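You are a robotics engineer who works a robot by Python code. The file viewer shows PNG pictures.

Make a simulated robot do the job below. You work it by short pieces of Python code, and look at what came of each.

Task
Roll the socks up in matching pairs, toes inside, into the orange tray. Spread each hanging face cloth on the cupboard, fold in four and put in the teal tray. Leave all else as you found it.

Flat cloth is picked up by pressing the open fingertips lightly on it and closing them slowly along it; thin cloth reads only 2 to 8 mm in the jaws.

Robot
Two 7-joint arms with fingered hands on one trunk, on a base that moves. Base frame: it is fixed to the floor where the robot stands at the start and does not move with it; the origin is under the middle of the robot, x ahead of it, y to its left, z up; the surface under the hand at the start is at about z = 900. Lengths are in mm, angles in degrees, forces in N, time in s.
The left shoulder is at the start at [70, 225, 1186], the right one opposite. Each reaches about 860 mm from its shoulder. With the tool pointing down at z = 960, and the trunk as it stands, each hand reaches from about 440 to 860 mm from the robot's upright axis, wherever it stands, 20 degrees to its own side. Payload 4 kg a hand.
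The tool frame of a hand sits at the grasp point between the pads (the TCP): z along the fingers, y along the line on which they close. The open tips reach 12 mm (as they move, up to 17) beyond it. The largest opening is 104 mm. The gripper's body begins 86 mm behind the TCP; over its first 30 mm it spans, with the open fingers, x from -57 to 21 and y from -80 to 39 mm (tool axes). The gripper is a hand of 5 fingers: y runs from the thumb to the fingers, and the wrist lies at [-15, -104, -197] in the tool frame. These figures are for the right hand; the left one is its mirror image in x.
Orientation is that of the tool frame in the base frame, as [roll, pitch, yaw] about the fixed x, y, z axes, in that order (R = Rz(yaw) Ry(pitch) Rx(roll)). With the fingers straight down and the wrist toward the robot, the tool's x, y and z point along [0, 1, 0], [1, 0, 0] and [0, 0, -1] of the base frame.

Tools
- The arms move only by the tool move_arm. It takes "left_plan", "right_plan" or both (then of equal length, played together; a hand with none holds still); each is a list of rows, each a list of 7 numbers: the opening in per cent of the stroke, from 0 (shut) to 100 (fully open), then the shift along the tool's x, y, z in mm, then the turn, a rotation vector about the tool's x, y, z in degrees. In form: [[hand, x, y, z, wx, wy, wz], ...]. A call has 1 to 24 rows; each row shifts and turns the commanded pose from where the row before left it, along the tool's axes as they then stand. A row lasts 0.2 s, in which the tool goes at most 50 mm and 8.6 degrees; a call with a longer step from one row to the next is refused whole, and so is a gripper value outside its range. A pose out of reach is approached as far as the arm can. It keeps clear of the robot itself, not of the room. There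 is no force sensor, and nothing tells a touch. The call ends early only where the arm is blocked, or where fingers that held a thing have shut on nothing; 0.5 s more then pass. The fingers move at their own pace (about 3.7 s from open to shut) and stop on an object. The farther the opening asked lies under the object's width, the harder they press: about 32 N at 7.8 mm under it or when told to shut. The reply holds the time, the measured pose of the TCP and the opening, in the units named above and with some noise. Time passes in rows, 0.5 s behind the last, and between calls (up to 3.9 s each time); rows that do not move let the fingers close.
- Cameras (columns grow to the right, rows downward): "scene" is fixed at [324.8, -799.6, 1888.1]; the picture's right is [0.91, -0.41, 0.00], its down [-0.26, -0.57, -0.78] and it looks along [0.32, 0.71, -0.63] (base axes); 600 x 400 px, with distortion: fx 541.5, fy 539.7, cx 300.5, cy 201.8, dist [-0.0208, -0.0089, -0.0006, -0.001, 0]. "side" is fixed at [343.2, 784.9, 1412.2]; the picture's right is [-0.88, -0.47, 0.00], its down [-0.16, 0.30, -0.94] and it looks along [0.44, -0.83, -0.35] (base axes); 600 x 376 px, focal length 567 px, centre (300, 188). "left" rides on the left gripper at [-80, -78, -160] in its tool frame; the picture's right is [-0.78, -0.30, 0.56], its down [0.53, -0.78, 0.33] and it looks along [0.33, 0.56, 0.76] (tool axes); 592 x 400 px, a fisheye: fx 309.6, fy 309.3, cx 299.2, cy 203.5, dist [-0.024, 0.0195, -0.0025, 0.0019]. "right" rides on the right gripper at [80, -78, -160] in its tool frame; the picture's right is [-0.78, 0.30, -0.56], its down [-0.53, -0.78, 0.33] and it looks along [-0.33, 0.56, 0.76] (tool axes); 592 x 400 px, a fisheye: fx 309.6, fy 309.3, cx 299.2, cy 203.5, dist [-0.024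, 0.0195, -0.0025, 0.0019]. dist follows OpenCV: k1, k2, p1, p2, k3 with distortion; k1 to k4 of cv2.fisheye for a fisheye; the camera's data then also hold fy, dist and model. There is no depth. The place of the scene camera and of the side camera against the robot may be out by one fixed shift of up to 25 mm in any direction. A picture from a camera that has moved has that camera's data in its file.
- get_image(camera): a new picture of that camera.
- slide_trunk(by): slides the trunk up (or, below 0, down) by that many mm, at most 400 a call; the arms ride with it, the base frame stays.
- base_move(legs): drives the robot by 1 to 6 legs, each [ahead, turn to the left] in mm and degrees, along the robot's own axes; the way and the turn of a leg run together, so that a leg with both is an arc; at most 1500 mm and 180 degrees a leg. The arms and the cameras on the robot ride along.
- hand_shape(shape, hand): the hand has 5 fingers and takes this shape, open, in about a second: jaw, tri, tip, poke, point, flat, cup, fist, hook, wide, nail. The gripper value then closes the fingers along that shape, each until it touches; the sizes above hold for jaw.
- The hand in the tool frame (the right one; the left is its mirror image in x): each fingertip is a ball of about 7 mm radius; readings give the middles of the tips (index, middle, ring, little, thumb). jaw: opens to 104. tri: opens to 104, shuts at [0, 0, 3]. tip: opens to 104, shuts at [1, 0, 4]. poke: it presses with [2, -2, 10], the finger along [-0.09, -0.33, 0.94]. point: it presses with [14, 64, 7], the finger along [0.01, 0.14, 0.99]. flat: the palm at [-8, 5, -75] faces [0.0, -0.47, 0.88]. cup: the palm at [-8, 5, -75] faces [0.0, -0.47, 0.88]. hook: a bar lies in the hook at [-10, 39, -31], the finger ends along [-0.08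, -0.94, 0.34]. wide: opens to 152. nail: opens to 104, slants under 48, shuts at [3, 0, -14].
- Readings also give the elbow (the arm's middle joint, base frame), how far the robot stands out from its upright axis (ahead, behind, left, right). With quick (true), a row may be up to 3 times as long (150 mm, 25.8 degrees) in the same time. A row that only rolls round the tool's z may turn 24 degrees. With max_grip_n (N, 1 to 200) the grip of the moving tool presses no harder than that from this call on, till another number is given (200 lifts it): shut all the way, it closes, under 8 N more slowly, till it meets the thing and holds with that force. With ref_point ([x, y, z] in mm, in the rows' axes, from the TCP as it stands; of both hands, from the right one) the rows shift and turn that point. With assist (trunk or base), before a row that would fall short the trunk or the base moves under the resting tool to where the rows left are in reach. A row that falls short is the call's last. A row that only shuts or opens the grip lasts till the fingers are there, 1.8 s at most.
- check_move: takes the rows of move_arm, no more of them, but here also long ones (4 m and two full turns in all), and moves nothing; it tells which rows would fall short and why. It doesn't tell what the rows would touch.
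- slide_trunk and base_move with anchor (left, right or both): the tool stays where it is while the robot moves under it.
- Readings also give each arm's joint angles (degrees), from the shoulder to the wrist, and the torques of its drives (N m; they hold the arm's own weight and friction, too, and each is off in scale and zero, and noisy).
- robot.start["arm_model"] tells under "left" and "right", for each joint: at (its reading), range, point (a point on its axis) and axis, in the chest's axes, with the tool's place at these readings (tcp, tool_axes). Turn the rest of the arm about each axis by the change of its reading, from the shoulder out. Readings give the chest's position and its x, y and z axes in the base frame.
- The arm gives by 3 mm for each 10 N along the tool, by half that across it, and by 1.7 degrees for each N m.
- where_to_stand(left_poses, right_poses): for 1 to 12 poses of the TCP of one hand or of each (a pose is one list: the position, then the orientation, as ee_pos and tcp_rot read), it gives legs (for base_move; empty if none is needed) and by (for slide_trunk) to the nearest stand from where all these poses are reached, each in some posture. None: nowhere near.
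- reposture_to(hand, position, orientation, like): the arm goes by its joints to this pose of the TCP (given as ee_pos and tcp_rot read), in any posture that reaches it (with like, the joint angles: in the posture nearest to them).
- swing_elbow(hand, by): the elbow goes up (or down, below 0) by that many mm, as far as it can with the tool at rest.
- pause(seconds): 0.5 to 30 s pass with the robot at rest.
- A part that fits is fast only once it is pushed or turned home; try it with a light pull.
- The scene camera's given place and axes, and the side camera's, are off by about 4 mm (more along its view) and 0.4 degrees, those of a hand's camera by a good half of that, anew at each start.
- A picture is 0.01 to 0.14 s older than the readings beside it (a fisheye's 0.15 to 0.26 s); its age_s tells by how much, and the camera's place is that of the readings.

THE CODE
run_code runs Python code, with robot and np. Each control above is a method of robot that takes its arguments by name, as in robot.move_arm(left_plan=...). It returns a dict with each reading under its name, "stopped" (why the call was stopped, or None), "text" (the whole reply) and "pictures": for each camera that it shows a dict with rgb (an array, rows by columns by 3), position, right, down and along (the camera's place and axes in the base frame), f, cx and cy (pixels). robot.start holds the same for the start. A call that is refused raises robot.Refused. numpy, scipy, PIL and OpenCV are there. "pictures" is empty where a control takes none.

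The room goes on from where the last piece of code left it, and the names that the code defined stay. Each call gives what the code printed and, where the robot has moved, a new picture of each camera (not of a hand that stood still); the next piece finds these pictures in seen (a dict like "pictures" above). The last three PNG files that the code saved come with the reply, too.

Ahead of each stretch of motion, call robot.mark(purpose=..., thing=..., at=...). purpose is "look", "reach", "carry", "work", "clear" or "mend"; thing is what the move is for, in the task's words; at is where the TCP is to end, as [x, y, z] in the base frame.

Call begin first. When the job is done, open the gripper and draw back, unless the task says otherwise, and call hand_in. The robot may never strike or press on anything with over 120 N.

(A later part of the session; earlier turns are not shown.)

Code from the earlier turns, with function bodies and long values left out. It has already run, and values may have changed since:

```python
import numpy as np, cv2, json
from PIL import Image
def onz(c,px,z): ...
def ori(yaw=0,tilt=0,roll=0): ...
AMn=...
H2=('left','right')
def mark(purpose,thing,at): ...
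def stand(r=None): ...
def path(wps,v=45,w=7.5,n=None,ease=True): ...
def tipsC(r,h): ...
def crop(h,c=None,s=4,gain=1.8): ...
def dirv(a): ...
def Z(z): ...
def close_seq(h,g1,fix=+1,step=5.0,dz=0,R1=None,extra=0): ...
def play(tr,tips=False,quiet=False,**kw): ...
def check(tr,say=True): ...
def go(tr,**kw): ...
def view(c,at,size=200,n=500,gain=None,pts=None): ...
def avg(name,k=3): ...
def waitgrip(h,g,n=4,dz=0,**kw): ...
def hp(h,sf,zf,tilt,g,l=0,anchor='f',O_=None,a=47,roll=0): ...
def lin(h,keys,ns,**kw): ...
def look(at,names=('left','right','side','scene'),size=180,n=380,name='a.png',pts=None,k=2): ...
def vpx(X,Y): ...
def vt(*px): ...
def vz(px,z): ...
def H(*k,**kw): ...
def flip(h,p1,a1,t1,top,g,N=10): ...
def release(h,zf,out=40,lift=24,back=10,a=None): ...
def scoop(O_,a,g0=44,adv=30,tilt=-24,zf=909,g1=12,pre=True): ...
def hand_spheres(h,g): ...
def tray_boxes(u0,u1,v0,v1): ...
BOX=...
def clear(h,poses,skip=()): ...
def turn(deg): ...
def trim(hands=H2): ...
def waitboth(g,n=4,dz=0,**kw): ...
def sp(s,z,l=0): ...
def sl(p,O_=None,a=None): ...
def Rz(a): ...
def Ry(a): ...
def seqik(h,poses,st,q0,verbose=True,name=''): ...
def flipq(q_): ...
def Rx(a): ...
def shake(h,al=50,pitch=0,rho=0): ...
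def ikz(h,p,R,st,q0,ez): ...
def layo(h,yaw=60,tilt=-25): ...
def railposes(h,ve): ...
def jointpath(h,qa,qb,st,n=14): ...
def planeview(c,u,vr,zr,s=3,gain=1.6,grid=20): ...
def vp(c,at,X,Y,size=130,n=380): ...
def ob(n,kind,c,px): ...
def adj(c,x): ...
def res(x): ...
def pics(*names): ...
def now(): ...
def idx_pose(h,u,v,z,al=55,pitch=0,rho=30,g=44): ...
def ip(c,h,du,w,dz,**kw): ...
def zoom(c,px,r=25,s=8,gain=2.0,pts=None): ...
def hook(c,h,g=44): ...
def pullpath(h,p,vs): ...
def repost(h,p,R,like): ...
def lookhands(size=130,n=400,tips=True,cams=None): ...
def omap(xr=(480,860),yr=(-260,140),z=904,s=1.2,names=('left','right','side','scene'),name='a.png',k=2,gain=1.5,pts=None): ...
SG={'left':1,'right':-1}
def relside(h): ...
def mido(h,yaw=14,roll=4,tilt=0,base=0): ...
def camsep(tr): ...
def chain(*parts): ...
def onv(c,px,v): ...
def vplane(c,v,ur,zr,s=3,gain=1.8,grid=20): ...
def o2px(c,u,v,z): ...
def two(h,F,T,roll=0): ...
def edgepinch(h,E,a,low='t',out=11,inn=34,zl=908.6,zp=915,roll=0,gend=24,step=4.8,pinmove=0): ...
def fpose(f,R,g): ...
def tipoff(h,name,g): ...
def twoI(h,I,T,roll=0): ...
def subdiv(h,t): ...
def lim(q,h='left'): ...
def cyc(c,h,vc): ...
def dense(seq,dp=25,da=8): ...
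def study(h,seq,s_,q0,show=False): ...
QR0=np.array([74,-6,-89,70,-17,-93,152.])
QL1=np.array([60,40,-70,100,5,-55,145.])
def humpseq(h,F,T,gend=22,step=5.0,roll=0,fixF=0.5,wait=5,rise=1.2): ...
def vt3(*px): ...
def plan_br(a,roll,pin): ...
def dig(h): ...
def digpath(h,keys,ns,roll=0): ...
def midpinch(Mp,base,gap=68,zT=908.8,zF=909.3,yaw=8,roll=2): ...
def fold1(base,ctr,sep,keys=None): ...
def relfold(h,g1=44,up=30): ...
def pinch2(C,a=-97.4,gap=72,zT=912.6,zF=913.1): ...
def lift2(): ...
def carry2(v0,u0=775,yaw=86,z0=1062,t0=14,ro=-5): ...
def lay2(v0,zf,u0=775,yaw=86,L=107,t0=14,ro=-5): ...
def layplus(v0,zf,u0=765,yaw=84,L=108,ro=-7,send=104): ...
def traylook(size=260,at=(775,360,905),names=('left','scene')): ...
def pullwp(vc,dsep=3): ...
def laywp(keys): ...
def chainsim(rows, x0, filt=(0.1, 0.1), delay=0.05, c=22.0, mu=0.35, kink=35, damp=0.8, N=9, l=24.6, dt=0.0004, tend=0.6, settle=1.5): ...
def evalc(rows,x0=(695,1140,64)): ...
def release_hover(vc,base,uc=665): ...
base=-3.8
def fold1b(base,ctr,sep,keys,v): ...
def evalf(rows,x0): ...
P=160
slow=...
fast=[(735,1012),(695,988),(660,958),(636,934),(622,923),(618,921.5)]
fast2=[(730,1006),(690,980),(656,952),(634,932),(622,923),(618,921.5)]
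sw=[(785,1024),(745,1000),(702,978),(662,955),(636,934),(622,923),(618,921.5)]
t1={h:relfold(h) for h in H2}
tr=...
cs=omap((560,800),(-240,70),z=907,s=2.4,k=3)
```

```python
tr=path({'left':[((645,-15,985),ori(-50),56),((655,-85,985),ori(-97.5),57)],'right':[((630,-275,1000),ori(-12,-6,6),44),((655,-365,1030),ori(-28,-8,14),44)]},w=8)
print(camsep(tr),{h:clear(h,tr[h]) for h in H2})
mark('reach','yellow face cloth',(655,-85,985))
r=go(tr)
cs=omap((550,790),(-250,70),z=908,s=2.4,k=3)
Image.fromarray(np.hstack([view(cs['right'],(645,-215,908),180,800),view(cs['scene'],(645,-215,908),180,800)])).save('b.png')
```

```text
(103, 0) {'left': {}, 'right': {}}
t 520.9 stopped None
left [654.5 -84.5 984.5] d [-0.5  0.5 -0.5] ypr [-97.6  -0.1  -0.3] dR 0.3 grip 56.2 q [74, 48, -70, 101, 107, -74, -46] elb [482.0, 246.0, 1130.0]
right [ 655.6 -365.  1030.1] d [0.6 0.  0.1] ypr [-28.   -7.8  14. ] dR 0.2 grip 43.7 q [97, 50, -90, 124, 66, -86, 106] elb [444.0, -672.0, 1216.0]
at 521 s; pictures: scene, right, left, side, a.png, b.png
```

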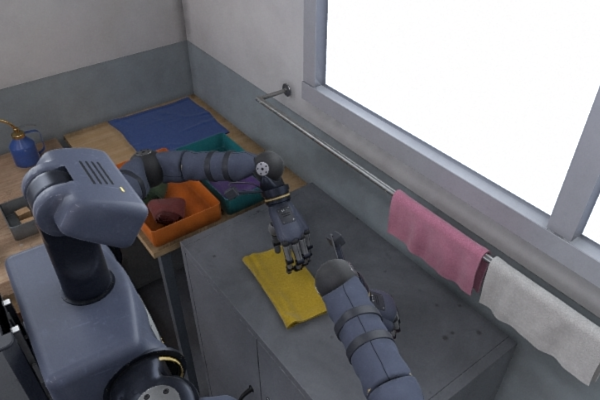

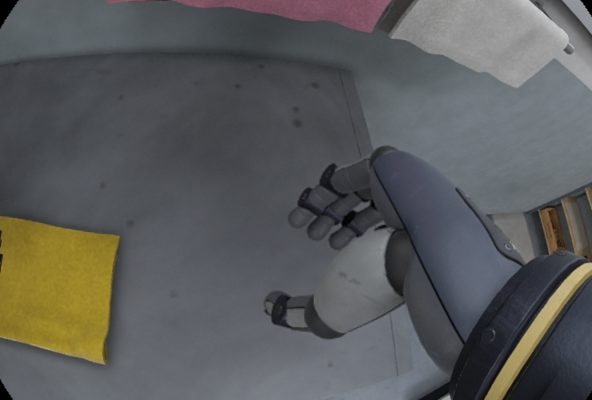

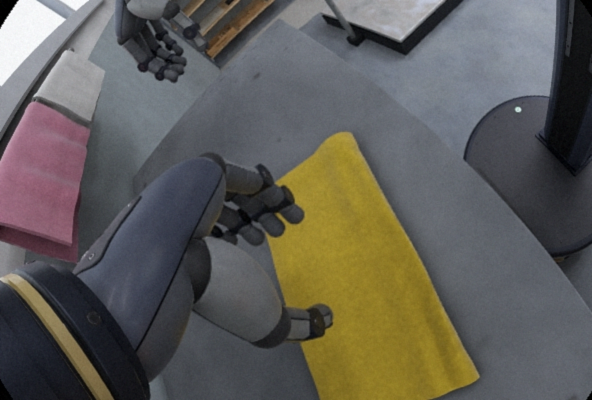

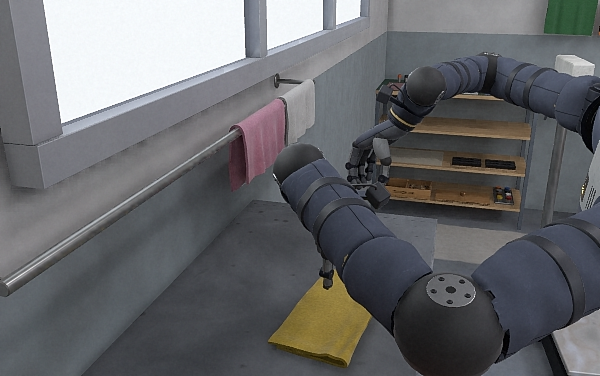

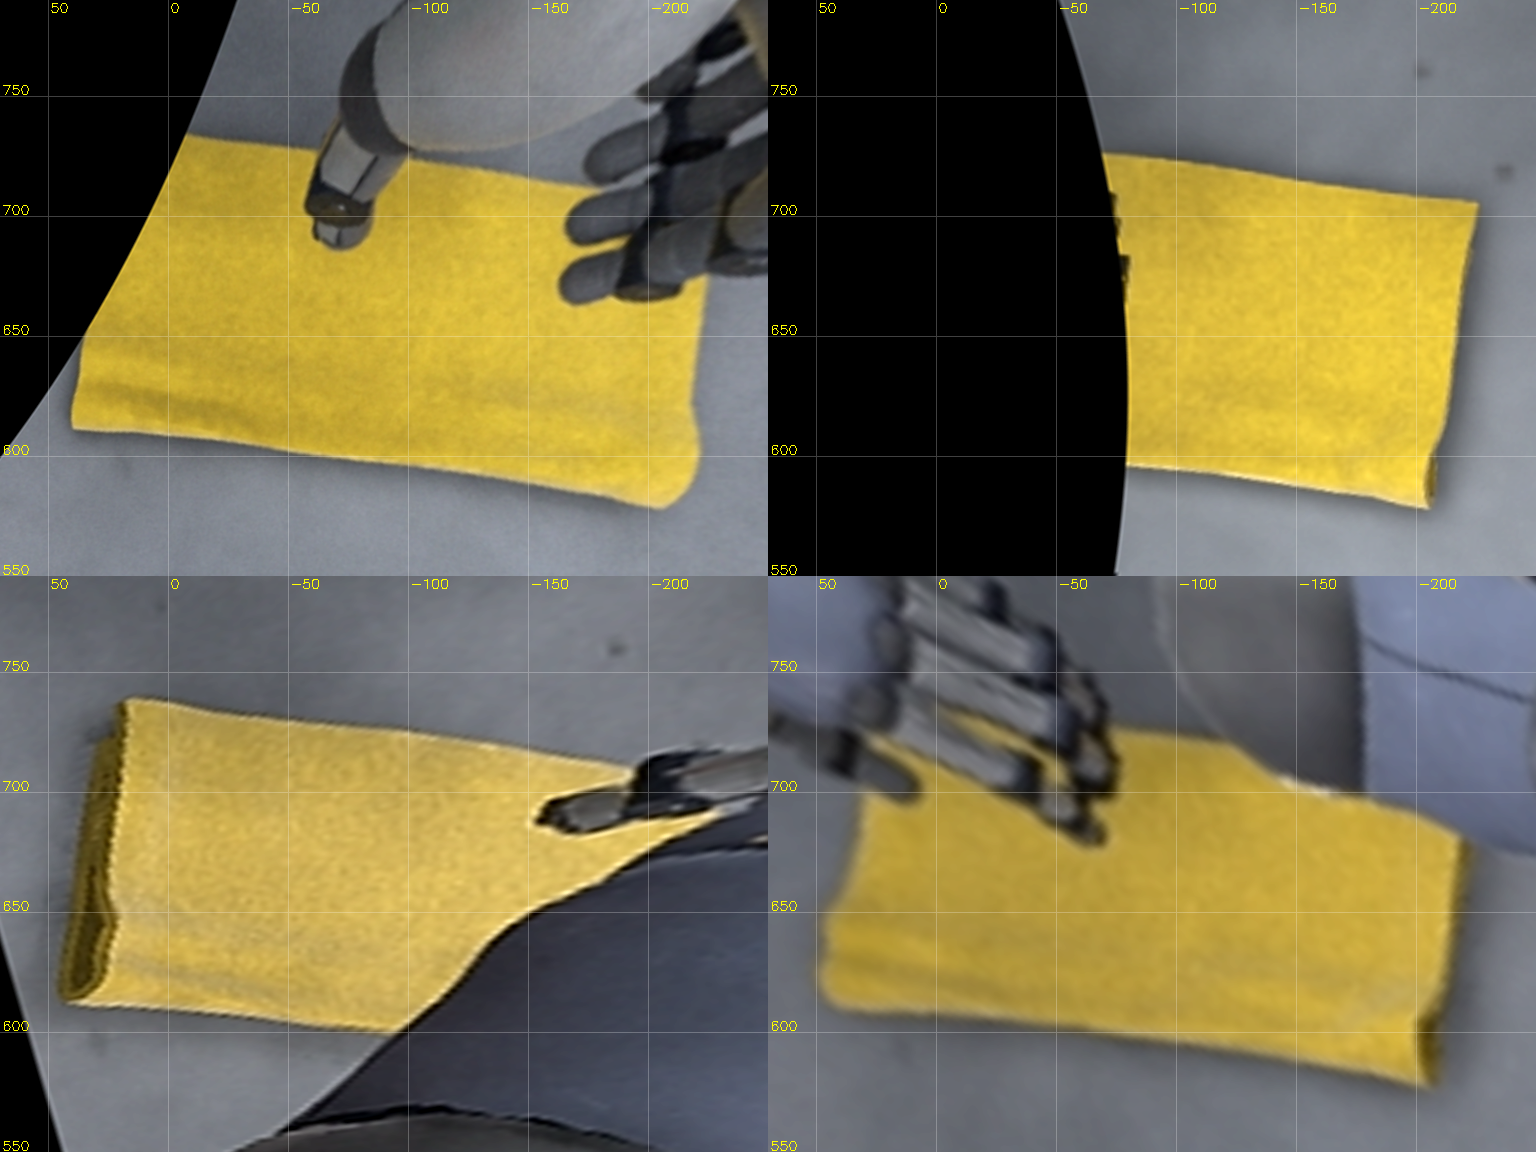

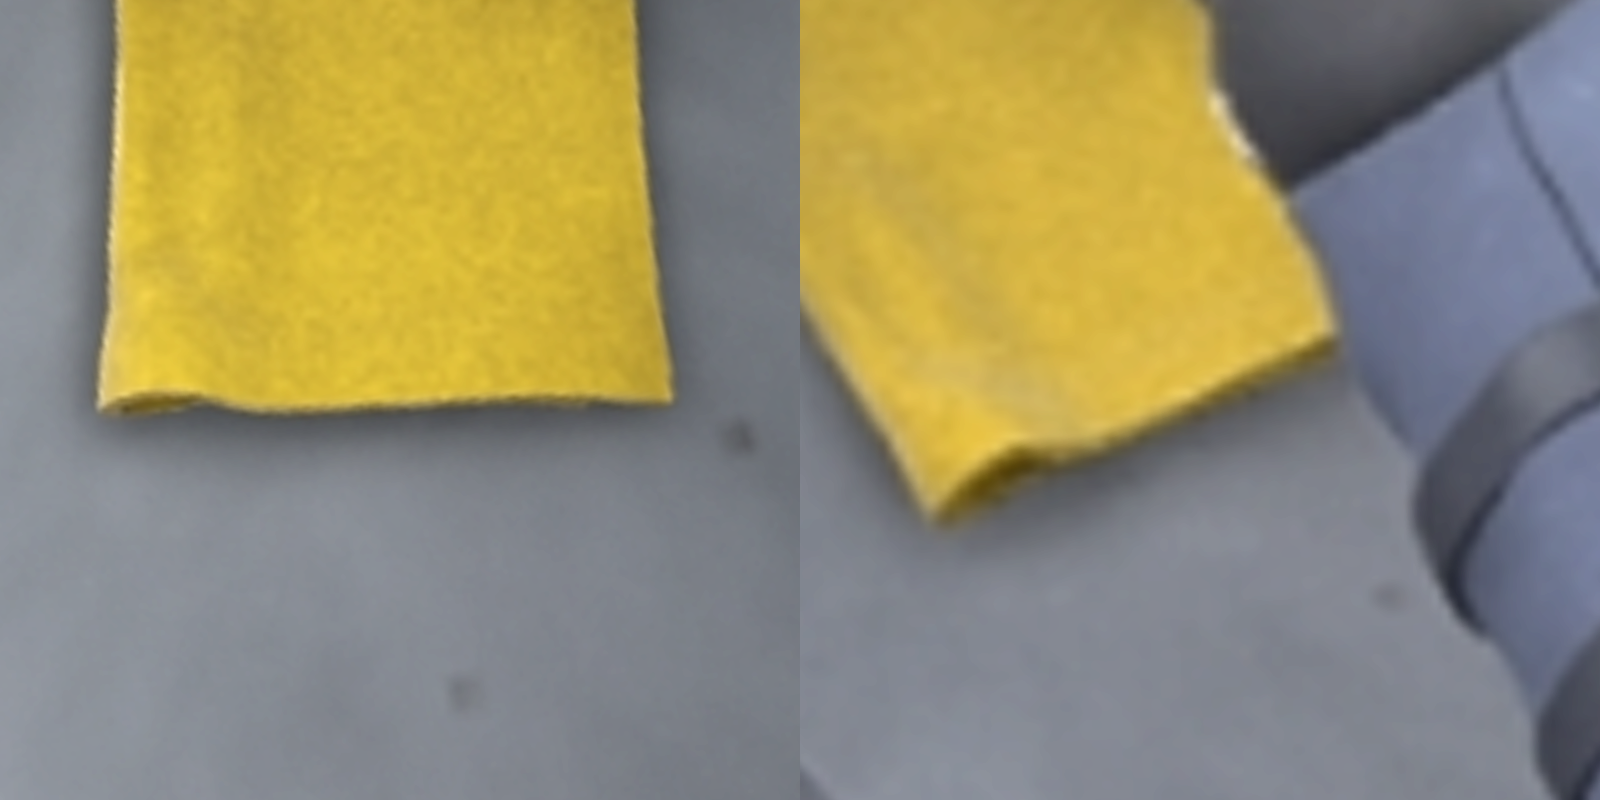

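```python
trim(('left',))
tr=pinch2((654,-83.5),-97.5)
print(clear('left',tr['left']))
mark('reach','yellow face cloth',tr['left'][-1][0])
r=go(tr,max_grip_n=8)
cs=omap((550,790),(-250,70),z=908,s=2.4,k=3)
cs,row=look((654,-83,920),size=180,n=450,name='b.png')
```

```text
{'cup': (3.4, 14, 20)}
t 525.6 stopped None
left [654.4 -83.4 917.3] d [ 0.2  0.2 -0.1] ypr [-97.6   3.9  -1.9] dR 0.2 grip 17.0 q [65, 48, -70, 97, 107, -69, -55] elb [470.0, 248.0, 1095.0]
at 526 s; pictures: scene, left, side, a.png, b.png
```

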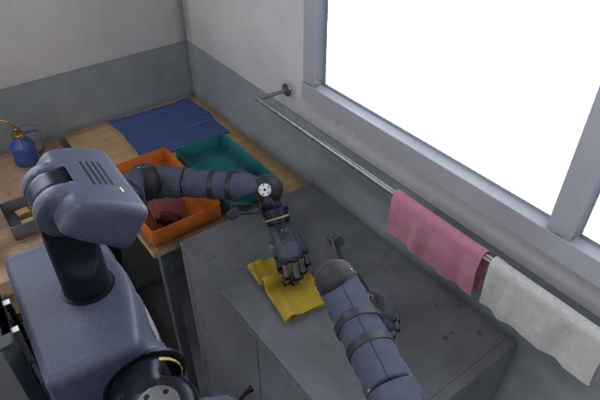

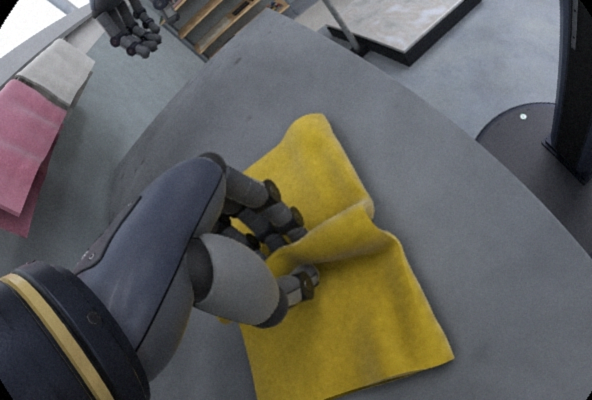

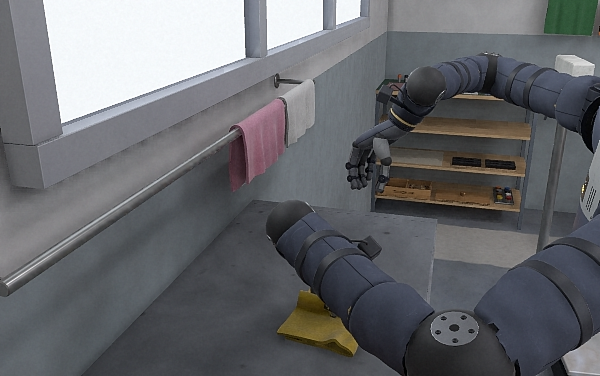

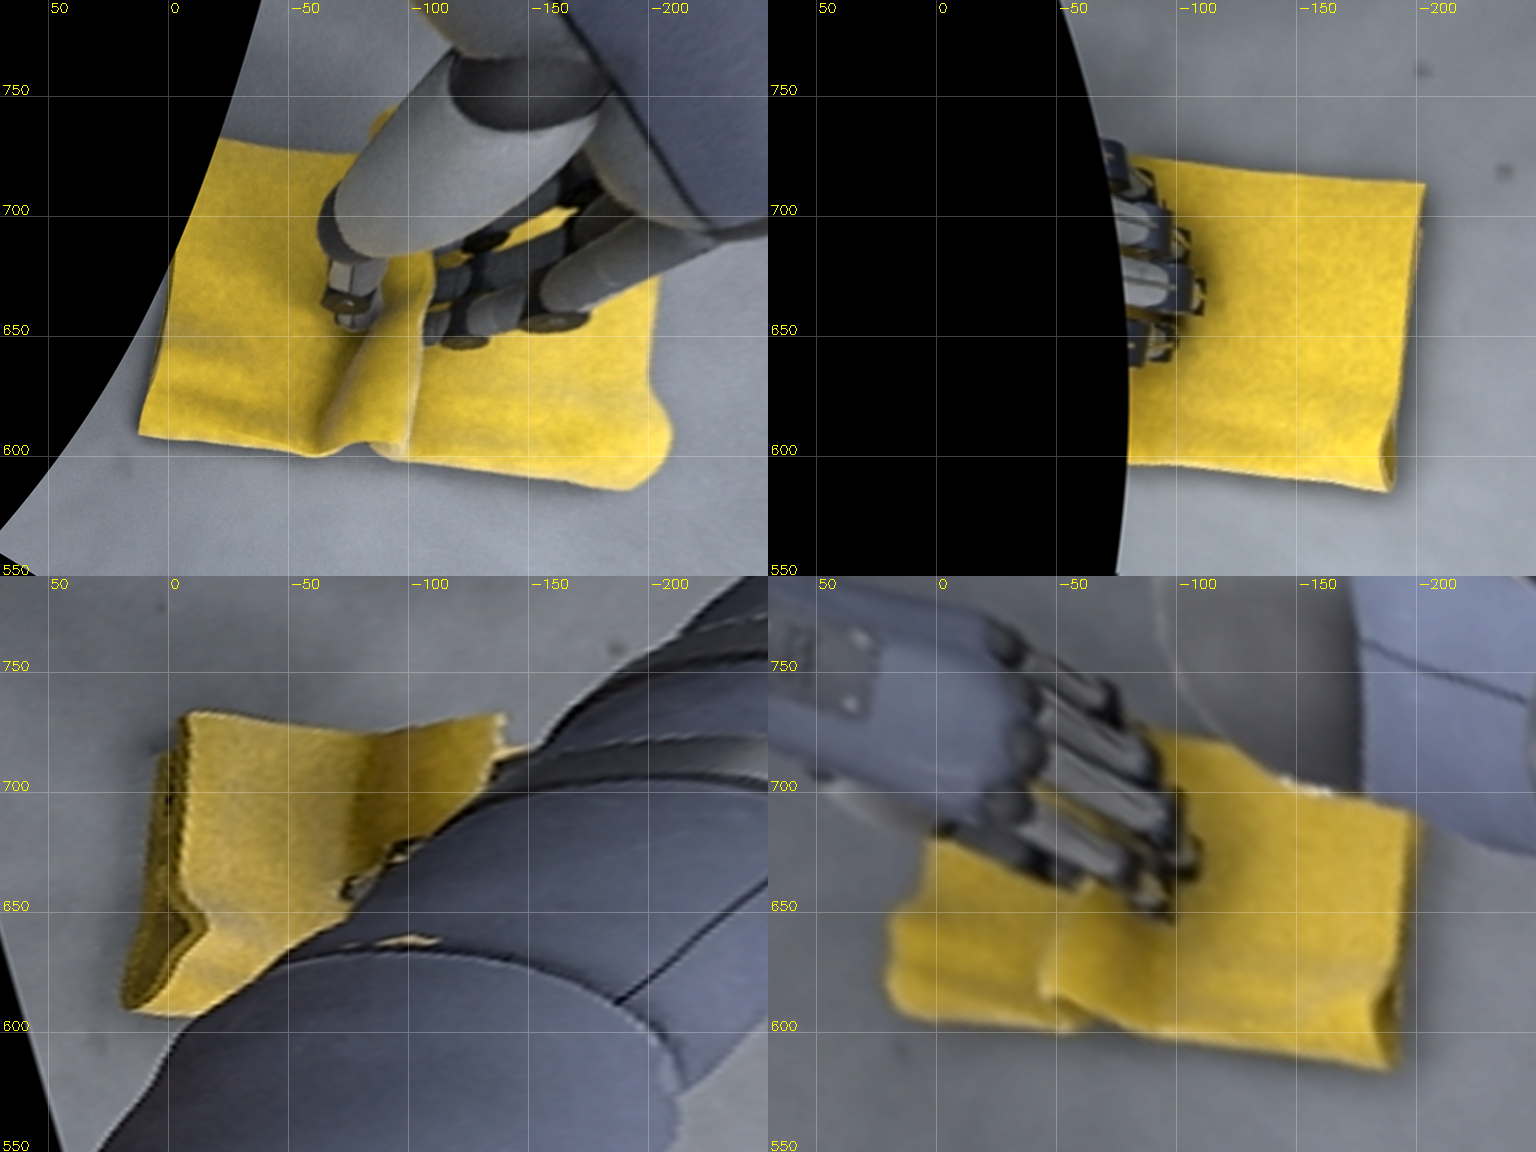

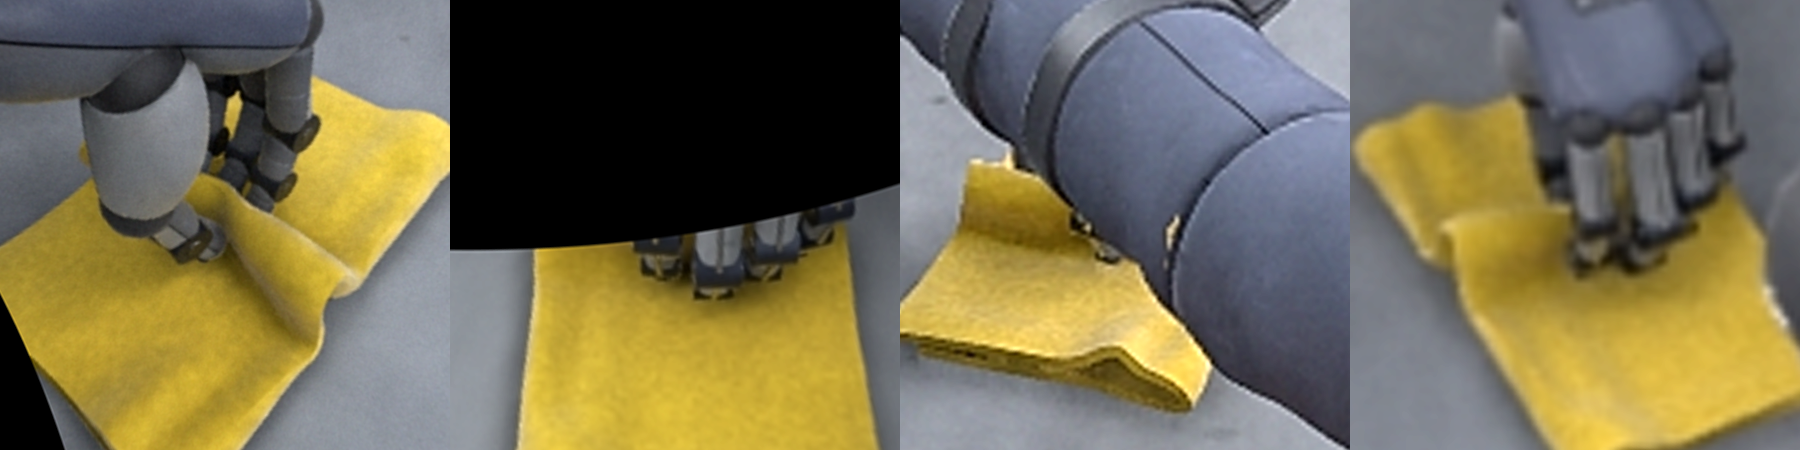

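```python
wpc=[((690,80,1068),ori(-35,2,-2),2),((735,200,1068),ori(25,2,-5),2),((760,268,1052),ori(78,0,-10),2)]
tr=chain(lift2,lambda:path({'left':wpc},v=[34,30,22],w=8))
full=chain(lift2,lambda:path({'left':wpc},v=[34,30,22],w=8),lambda:path({'left':layplus(282,905,762,78,ro=-10)},v=[12,7,12,15,15,13,8]))
print(clear('left',tr['left']),clear('left',full['left']),len(tr['left']));assert check(full)
mark('carry','yellow face cloth',(783,384,932))
r=go(tr)
cs,row=look((762,268,990),size=300,n=480)
```

```text
{'cup': (5.3, 0, 5)} {'cup': (5.3, 0, 5), 'rail': (1.8, 45, 38)} 33
49 rows: every row is in reach
t 533.9 stopped None
left [ 761.5  268.5 1052.9] d [1.5 0.5 0.9] ypr [77.6  0.2 -9.8] dR 0.5 grip 14.1 q [84, 64, -72, 92, 48, -103, 101] elb [418.0, 306.0, 1176.0]
at 534 s; pictures: scene, left, side, a.png
```

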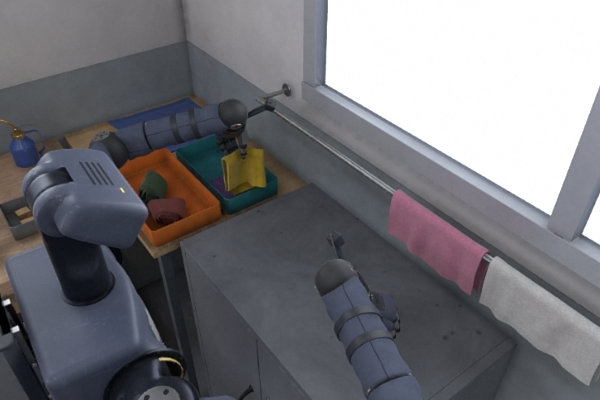

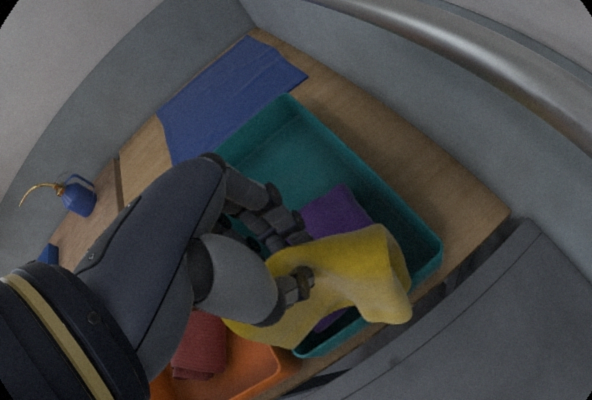

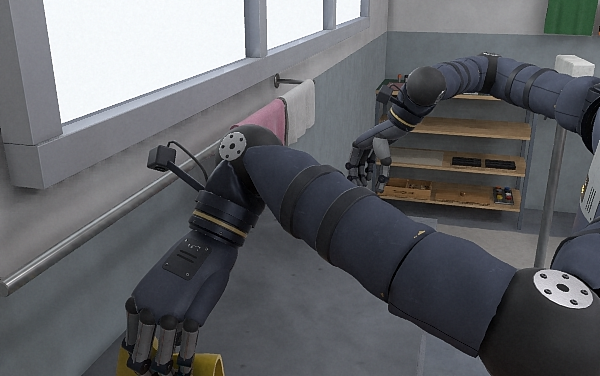

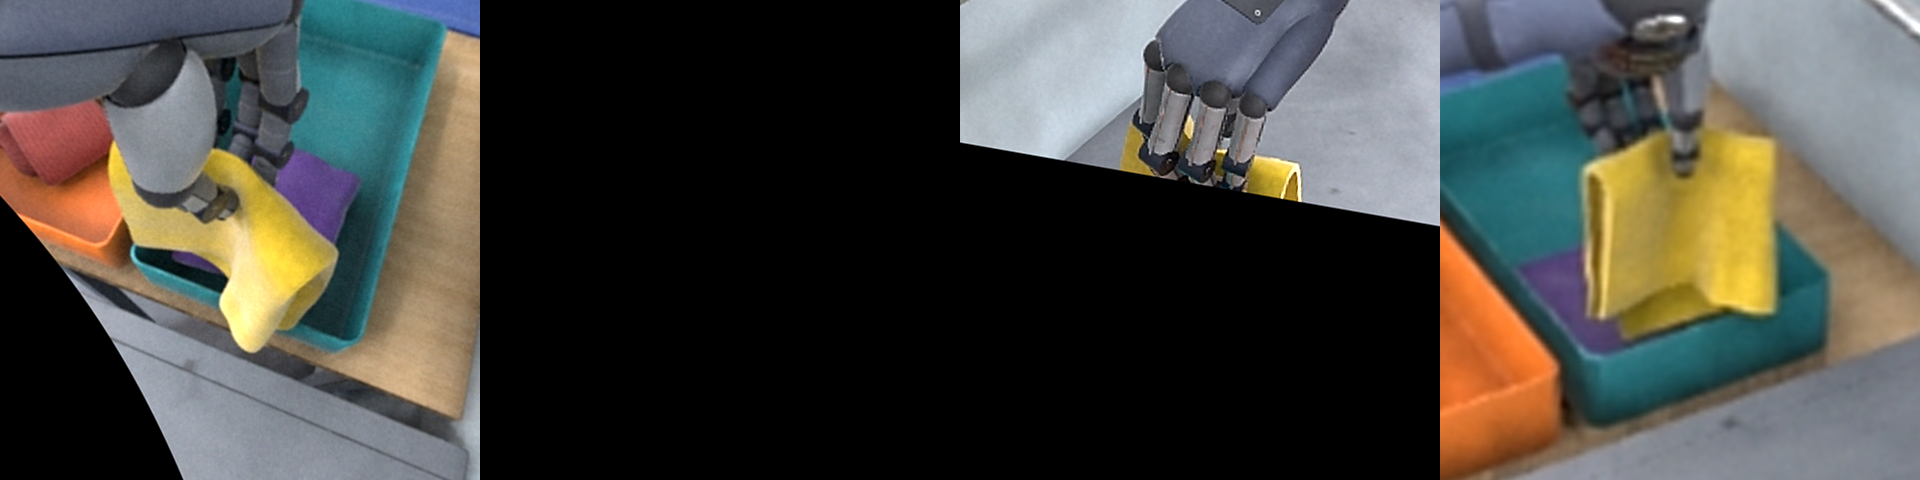

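```python
cs,row=look((765,255,985),names=('left','scene'),size=220,n=800,k=4)
for u0,yaw,ro in [(762,78,-10),(758,74,-10),(760,72,-12),(760,78,-16),(756,76,-14),(760,68,-8)]:
    t_=path({'left':layplus(290,905,u0,yaw,ro=ro)},v=[12,7,12,15,15,13,8])['left']
    print(u0,yaw,ro,clear('left',t_),t_[-1][0].round(),(t_[-3][0]+t_[-3][1]@np.array([-80,-84,-168])).round())
print(BOX['rail'],BOX['teal'])
```

```text
762 78 -10 {'rail': (1.8, 12, 38)} [784. 392. 932.] [ 841.  345. 1132.]
758 74 -10 {'rail': (2.8, 12, 38)} [787. 390. 932.] [ 841.  340. 1132.]
760 72 -12 {'rail': (1.9, 12, 38)} [792. 389. 932.] [ 842.  338. 1133.]
760 78 -16 {'rail': (10.2, 13, 38)} [782. 392. 932.] [ 831.  348. 1135.]
756 76 -14 {'rail': (10.1, 13, 38)} [781. 391. 932.] [ 832.  345. 1134.]
760 68 -8 {'rail': (-3.6, 12, 38)} [799. 386. 932.] [ 850.  329. 1131.]
[((859, -740, 1151), (881, 350, 1173))] [((684, 241, 880), (690, 575, 936)), ((856, 241, 880), (864, 575, 936)), ((684, 241, 880), (864, 247, 936)), ((684, 566, 880), (864, 575, 936))]
at 534 s; pictures: a.png
```

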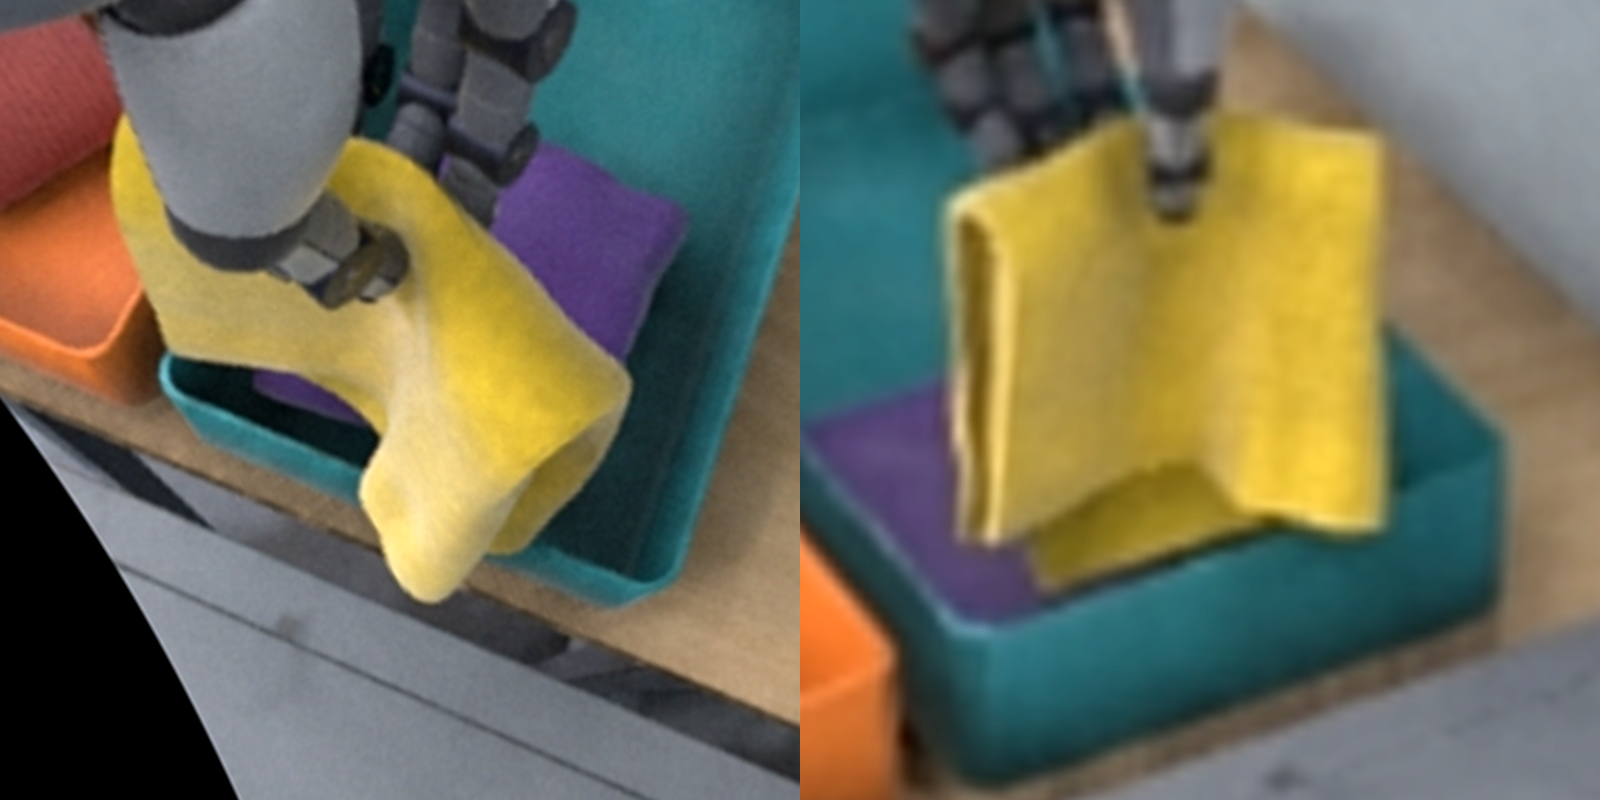

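```python
print('thumb wall',vt3((428,603),(1383,527)));print('thumb robot',vt3((170,355),(992,545)))
print('spine wall',vt3((630,385),(1380,135)));print('spine robot',vt3((122,120),(955,200)))
print('thumb mid',vt3((385,425),(1185,465)))
c,px=vpx(1045,590);print([onz(c,px,z) for z in (925,935,945)])
c,px=vpx(505,552);print([onz(c,px,z) for z in (925,935,945)])
```

```text
thumb wall (array([794.4, 209. , 960.8]), [2.0, 2.0])
thumb robot (array([694.4, 245.6, 967.6]), [0.9, 0.9])
spine wall (array([ 815.8,  250.7, 1058.6]), [2.3, 2.3])
spine robot (array([ 698.2,  265.1, 1064.9]), [1.9, 1.9])
thumb mid (array([760.4, 253.1, 965. ]), [1.2, 1.2])
[array([723.28712283, 269.37395874, 925.        ]), array([717.3232615 , 257.77002148, 935.        ]), array([711.35940017, 246.16608422, 945.        ])]
[array([809.06661034, 239.06495496, 925.        ]), array([808.65526639, 237.11819719, 935.        ]), array([808.24392243, 235.17143941, 945.        ])]
at 534 s; pictures: none, as the robot has not moved
```

```python
def layp2(v0,zf,u,yaw=85,ro=-11,L=114,send=88,t1=-18,du=0):
    zc=zf+L;k=send/88
    keys=[(-4,zc+12,0),(0,zc+1,-1),(20,zc-6,-4),(45,zc-22,-8),(66,zc-46,-13),(81,zf+42,t1+2),(88,zf+29,t1)]
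    return [(np.array([u+du*s/88,v0+s*k,z]),ori(yaw,t,ro),2) for s,z,t in keys]
trim(('left',))
wp=layp2(292,905,768,ro=-12)
tr=path({'left':wp},v=[14,7,12,15,15,13,8])
print(clear('left',tr['left']),len(tr['left']))
cl=clear('left',tr['left']);assert cl.get('rail',(99,))[0]>15
mark('carry','yellow face cloth',wp[-1][0])
r=go(tr)
cs=traylook(at=(768,335,915))
```

```text
{'teal': (23.2, 14, 17), 'rail': (28.8, 11, 38)} 15
t 538.1 stopped None
left [768.3 380.6 934.1] d [0.3 0.6 0.1] ypr [ 84.9 -17.8 -11.8] dR 0.3 grip 8.1 q [72, 66, -69, 63, 63, -79, 90] elb [401.0, 313.0, 1147.0]
at 538 s; pictures: scene, left, side, a.png, b.png
```

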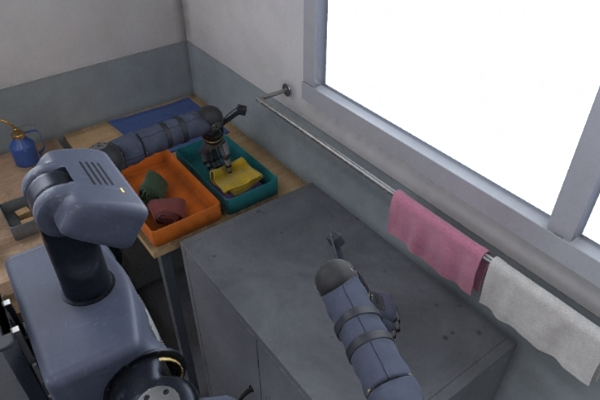

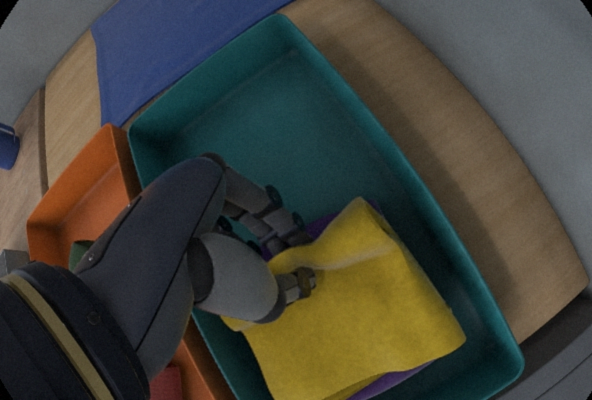

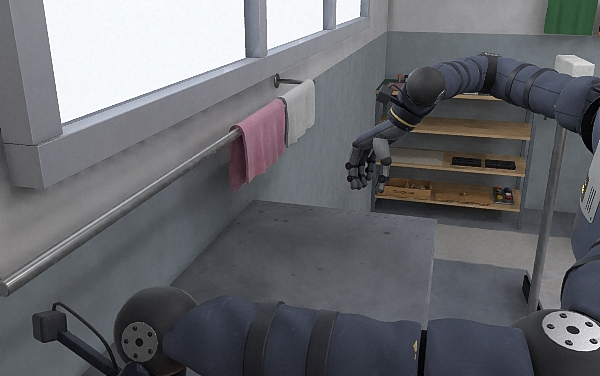

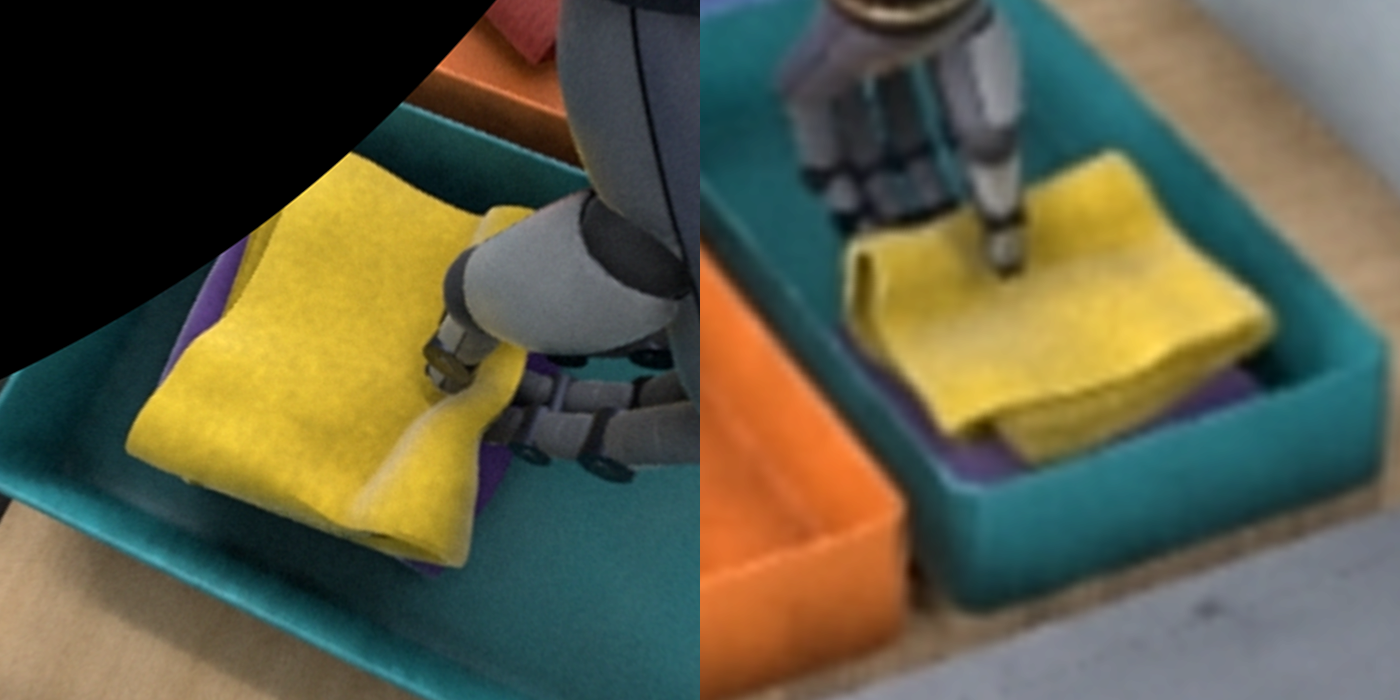

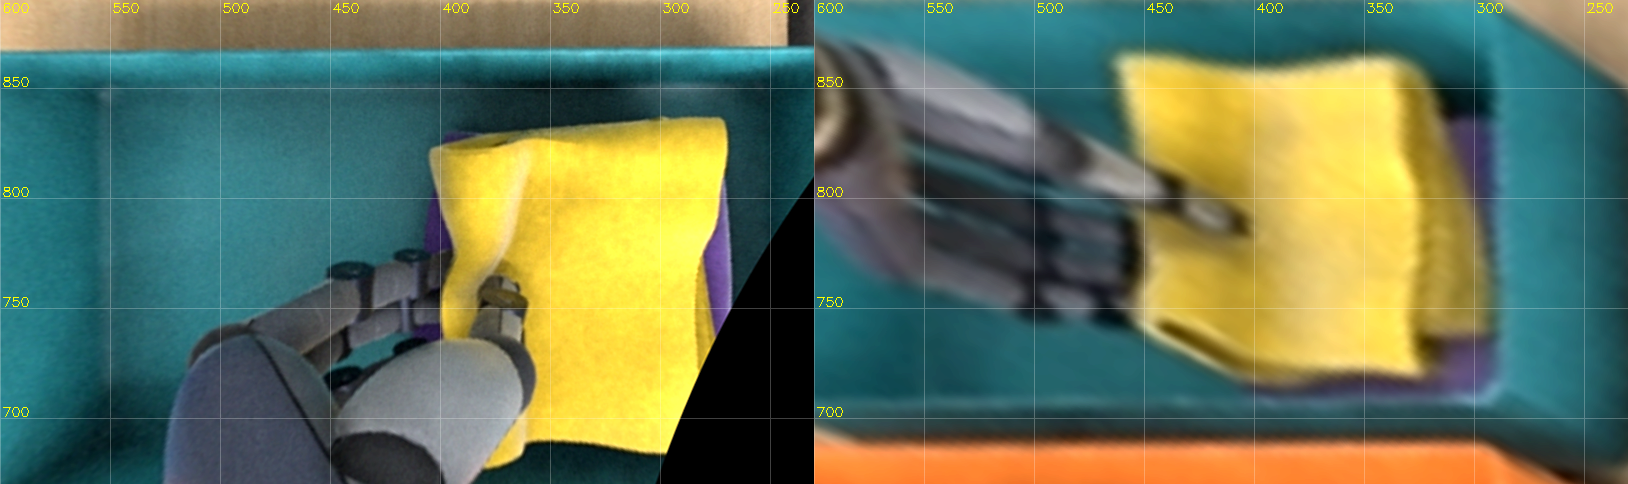

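```python
st=stand();print(st)
def cyc2(c,h,vc):
    hk=hook(c,h);p,R,g=hk[-1];pc=p+R[:,1]*(g/2-1);v=pc[1];vs=vc+SG[h]*97
    seq=[ip(c,h,-30,-14,32)[:2]]+[(a[0],a[1]) for a in hk[::2]]+[(pc,R),((815,v,1095),shake(h,48,22,30)),((770,v,1125),shake(h,50,42,30)),((700,v,1165),shake(h,52,52,30)),((632,v,1188),shake(h,52,52,30)),((695,vs,1150),shake(h,55,62,30)),((790,vs,1106),shake(h,55,60,30)),((686,vs,1023),shake(h,55,75,30)),((570,vs,918),shake(h,55,90,30)),((670,vs,980),mido(h,8,2)),((670,vs,914),mido(h,8,2)),((770,vs,1032),mido(h,8,2)),((618,vs,922),mido(h,8,2,12))]
    if h=='left':
        seq+=[((655,vc,985),ori(-94)),((655,vc,917),ori(-94)),((655,vc,1040),ori(-88)),((690,80,1068),ori(-35)),((735,300,1068),ori(25,2,-5))]+[(a[0],a[1]) for a in [layp2(448,883,768,ro=-6,t1=-10)[i] for i in (0,3,6)]]
    return seq
for hd in (-8,-15,-22):
    s_=(st[0],st[1],hd,st[3])
    for c,vc in (('pink',-200),('white',-230)):
        print(hd,c,'L',study('left',cyc2(c,'left',vc),s_,QL1))
        print(hd,c,'R',study('right',cyc2(c,'right',vc),s_,QR0))
```

```text
(np.float64(165.23335099780041), np.float64(-197.57135348536153), np.float64(-2.3521241325356446), np.float64(1186.8999999999999))
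-8 pink L 0/26 0/25 0/28 0/28 0/27 0/12 0/2 0/1 0/9 0/19 0/17 0/16 0/15 0/17 0/33 0/1 0/40 0/41 0/38 0/29 0/45 0/27 0/35 11/8
-8 pink R 0/12 0/18 0/28 0/31 0/38 0/39 0/21 0/15 0/12 0/21 0/17 0/24 0/29 0/30 0/37 0/13
-8 white L 0/4 0/1 0/1 0/3 0/2 6/1 16/1 15/1 0/8 0/18 0/16 0/18 0/17 0/19 0/32 0/3 0/42 0/43 0/40 0/29 0/45 0/26 0/35 8/8
-8 white R 0/3 0/24 0/28 0/30 108/1 461/1 456/1 258/1 360/1 315/1 346/1 404/1 90/1 91/1 74/1 111/1
-15 pink L 0/22 0/25 0/27 0/28 0/23 0/9 0/1 0/1 0/9 0/19 0/17 0/11 0/9 0/11 0/31 34/1 0/33 0/35 0/31 0/25 0/43 0/32 0/41 1/6
-15 pink R 0/13 0/20 0/30 0/32 0/45 0/44 0/22 0/16 0/13 0/22 0/17 0/24 0/35 0/37 0/35 0/19
-15 white L 0/14 0/12 0/12 0/14 0/12 0/8 0/4 0/1 0/7 0/17 0/16 0/12 0/11 0/13 0/31 17/1 0/35 0/37 0/33 0/25 0/43 0/32 0/41 1/6
-15 white R 0/4 0/24 0/27 0/29 0/1 407/1 427/1 399/1 312/1 326/1 299/1 264/1 0/29 0/35 0/39 0/17
-22 pink L 0/18 0/25 0/26 0/27 0/20 0/7 0/1 0/1 0/8 0/19 0/17 0/5 0/4 0/6 0/25 76/1 0/27 0/29 0/26 0/23 0/33 0/31 0/41 0/12
-22 pink R 0/14 0/21 0/31 0/33 0/50 0/47 0/23 0/16 0/14 0/19 0/17 0/24 0/36 0/36 0/24 0/24
-22 white L 0/19 0/23 0/23 0/25 0/21 0/9 0/1 4/1 0/7 0/17 0/17 0/7 0/6 0/8 0/26 58/1 0/29 0/30 0/27 0/23 0/33 0/31 0/41 0/12
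-22 white R 0/5 0/24 0/25 0/27 0/4 240/1 368/1 370/1 253/1 285/1 268/1 246/1 0/2 0/33 0/29 0/23
at 538 s; pictures: none, as the robot has not moved
```

```python
for hd in (-15,-20):
    s_=(st[0],st[1],hd,st[3])
    for c,vc in (('pink',-300),('white',-320)):
        print(hd,c,'L',study('left',cyc2(c,'left',vc),s_,QL1))
        print(hd,c,'R',study('right',cyc2(c,'right',vc),s_,QR0))
s_=(st[0],st[1],-20,st[3])
study('right',cyc2('white','right',-320)[:8],s_,QR0,True)
study('left',cyc2('white','left',-320)[:10],s_,QL1,True)
print(AMn['right']['rg'],AMn['left']['rg'])
```

```text
-15 pink L 0/22 0/25 0/27 0/28 0/23 0/9 0/1 0/1 0/5 0/15 0/14 0/15 0/17 0/19 0/27 0/5 0/42 0/43 0/40 0/25 0/43 0/31 0/41 1/6
-15 pink R 0/13 0/20 0/30 0/32 0/45 0/44 0/22 0/16 0/15 0/24 0/19 0/24 0/32 0/34 0/43 0/16
-15 white L 0/14 0/12 0/12 0/14 0/12 0/8 0/4 0/1 0/4 0/14 0/13 0/13 0/20 0/21 0/27 0/8 0/44 0/45 0/42 0/25 0/43 0/31 0/41 1/6
-15 white R 0/4 0/24 0/27 0/29 0/1 407/1 427/1 399/1 355/1 373/1 361/1 338/1 0/32 0/34 0/46 0/16
-20 pink L 0/19 0/25 0/27 0/28 0/21 0/7 0/1 0/1 0/5 0/15 0/14 0/12 0/13 0/15 0/27 0/2 0/37 0/38 0/35 0/23 0/36 0/31 0/42 0/11
-20 pink R 0/13 0/21 0/31 0/33 0/50 0/46 0/23 0/16 0/16 0/25 0/19 0/24 0/37 0/39 0/40 0/20
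-20 white L 0/20 0/20 0/20 0/22 0/19 0/10 0/1 3/1 0/3 0/14 0/13 0/11 0/15 0/17 0/26 0/4 0/39 0/40 0/37 0/23 0/36 0/31 0/42 0/11
-20 white R 0/4 0/24 0/26 0/28 0/4 271/1 414/1 377/1 324/1 346/1 337/1 312/1 0/20 0/39 0/42 0/20
    [ 810. -718. 1079.] e0 [ 61  46 -60  70 -39   0 168]
    [ 851. -714. 1079.] e0 [ 65  38 -60  58 -21   4 148]
    [ 842. -682. 1081.] e0 [ 76  42 -80  60  -5  10 146]
    [ 857. -694. 1088.] e0 [ 79  38 -84  52  -1  14 144]
    [ 815. -694. 1095.] e0 [ 115   36 -142   64   18   12  166]
    [ 770. -694. 1125.] e271 [ 142   28 -146   80   14   22  171]
    [ 700. -694. 1165.] e415 [ 169   29 -146  105    3   22  171]
    [ 632. -694. 1188.] e377 [ 169   37 -146  110  -11   23  171]
    [ 811. -484. 1075.] e0 [ 68  -2 -80  74 -25 -94 147]
    [ 852. -488. 1075.] e0 [ 69  -3 -79  65 -25 -87 148]
    [ 843. -520. 1077.] e0 [ 70  -3 -76  66 -19 -79 145]
    [ 858. -508. 1084.] e0 [ 71   0 -75  67 -18 -78 144]
    [ 815. -508. 1095.] e0 [ 74  -3 -67  72   2 -92 134]
    [ 770. -508. 1125.] e0 [  82   -8  -59   68   21 -104  130]
    [ 700. -508. 1165.] e0 [  92   -9  -62   70   40 -114  139]
    [ 632. -508. 1188.] e4 [ 103   -9  -72   77   60 -114  154]
    [ 695. -223. 1150.] e0 [ 102   43  -73  116   79 -111  148]
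    [ 790. -223. 1106.] e0 [  95   43  -76  103   66 -101  135]
[[ -66.  170.]
 [ -23.  147.]
 [-147.  147.]
 [   2.  144.]
 [-164.  164.]
 [-115.  115.]
 [-172.  172.]] [[ -66.  170.]
 [ -23.  147.]
 [-147.  147.]
 [   2.  144.]
 [-164.  164.]
 [-115.  115.]
 [-172.  172.]]
at 538 s; pictures: none, as the robot has not moved
```

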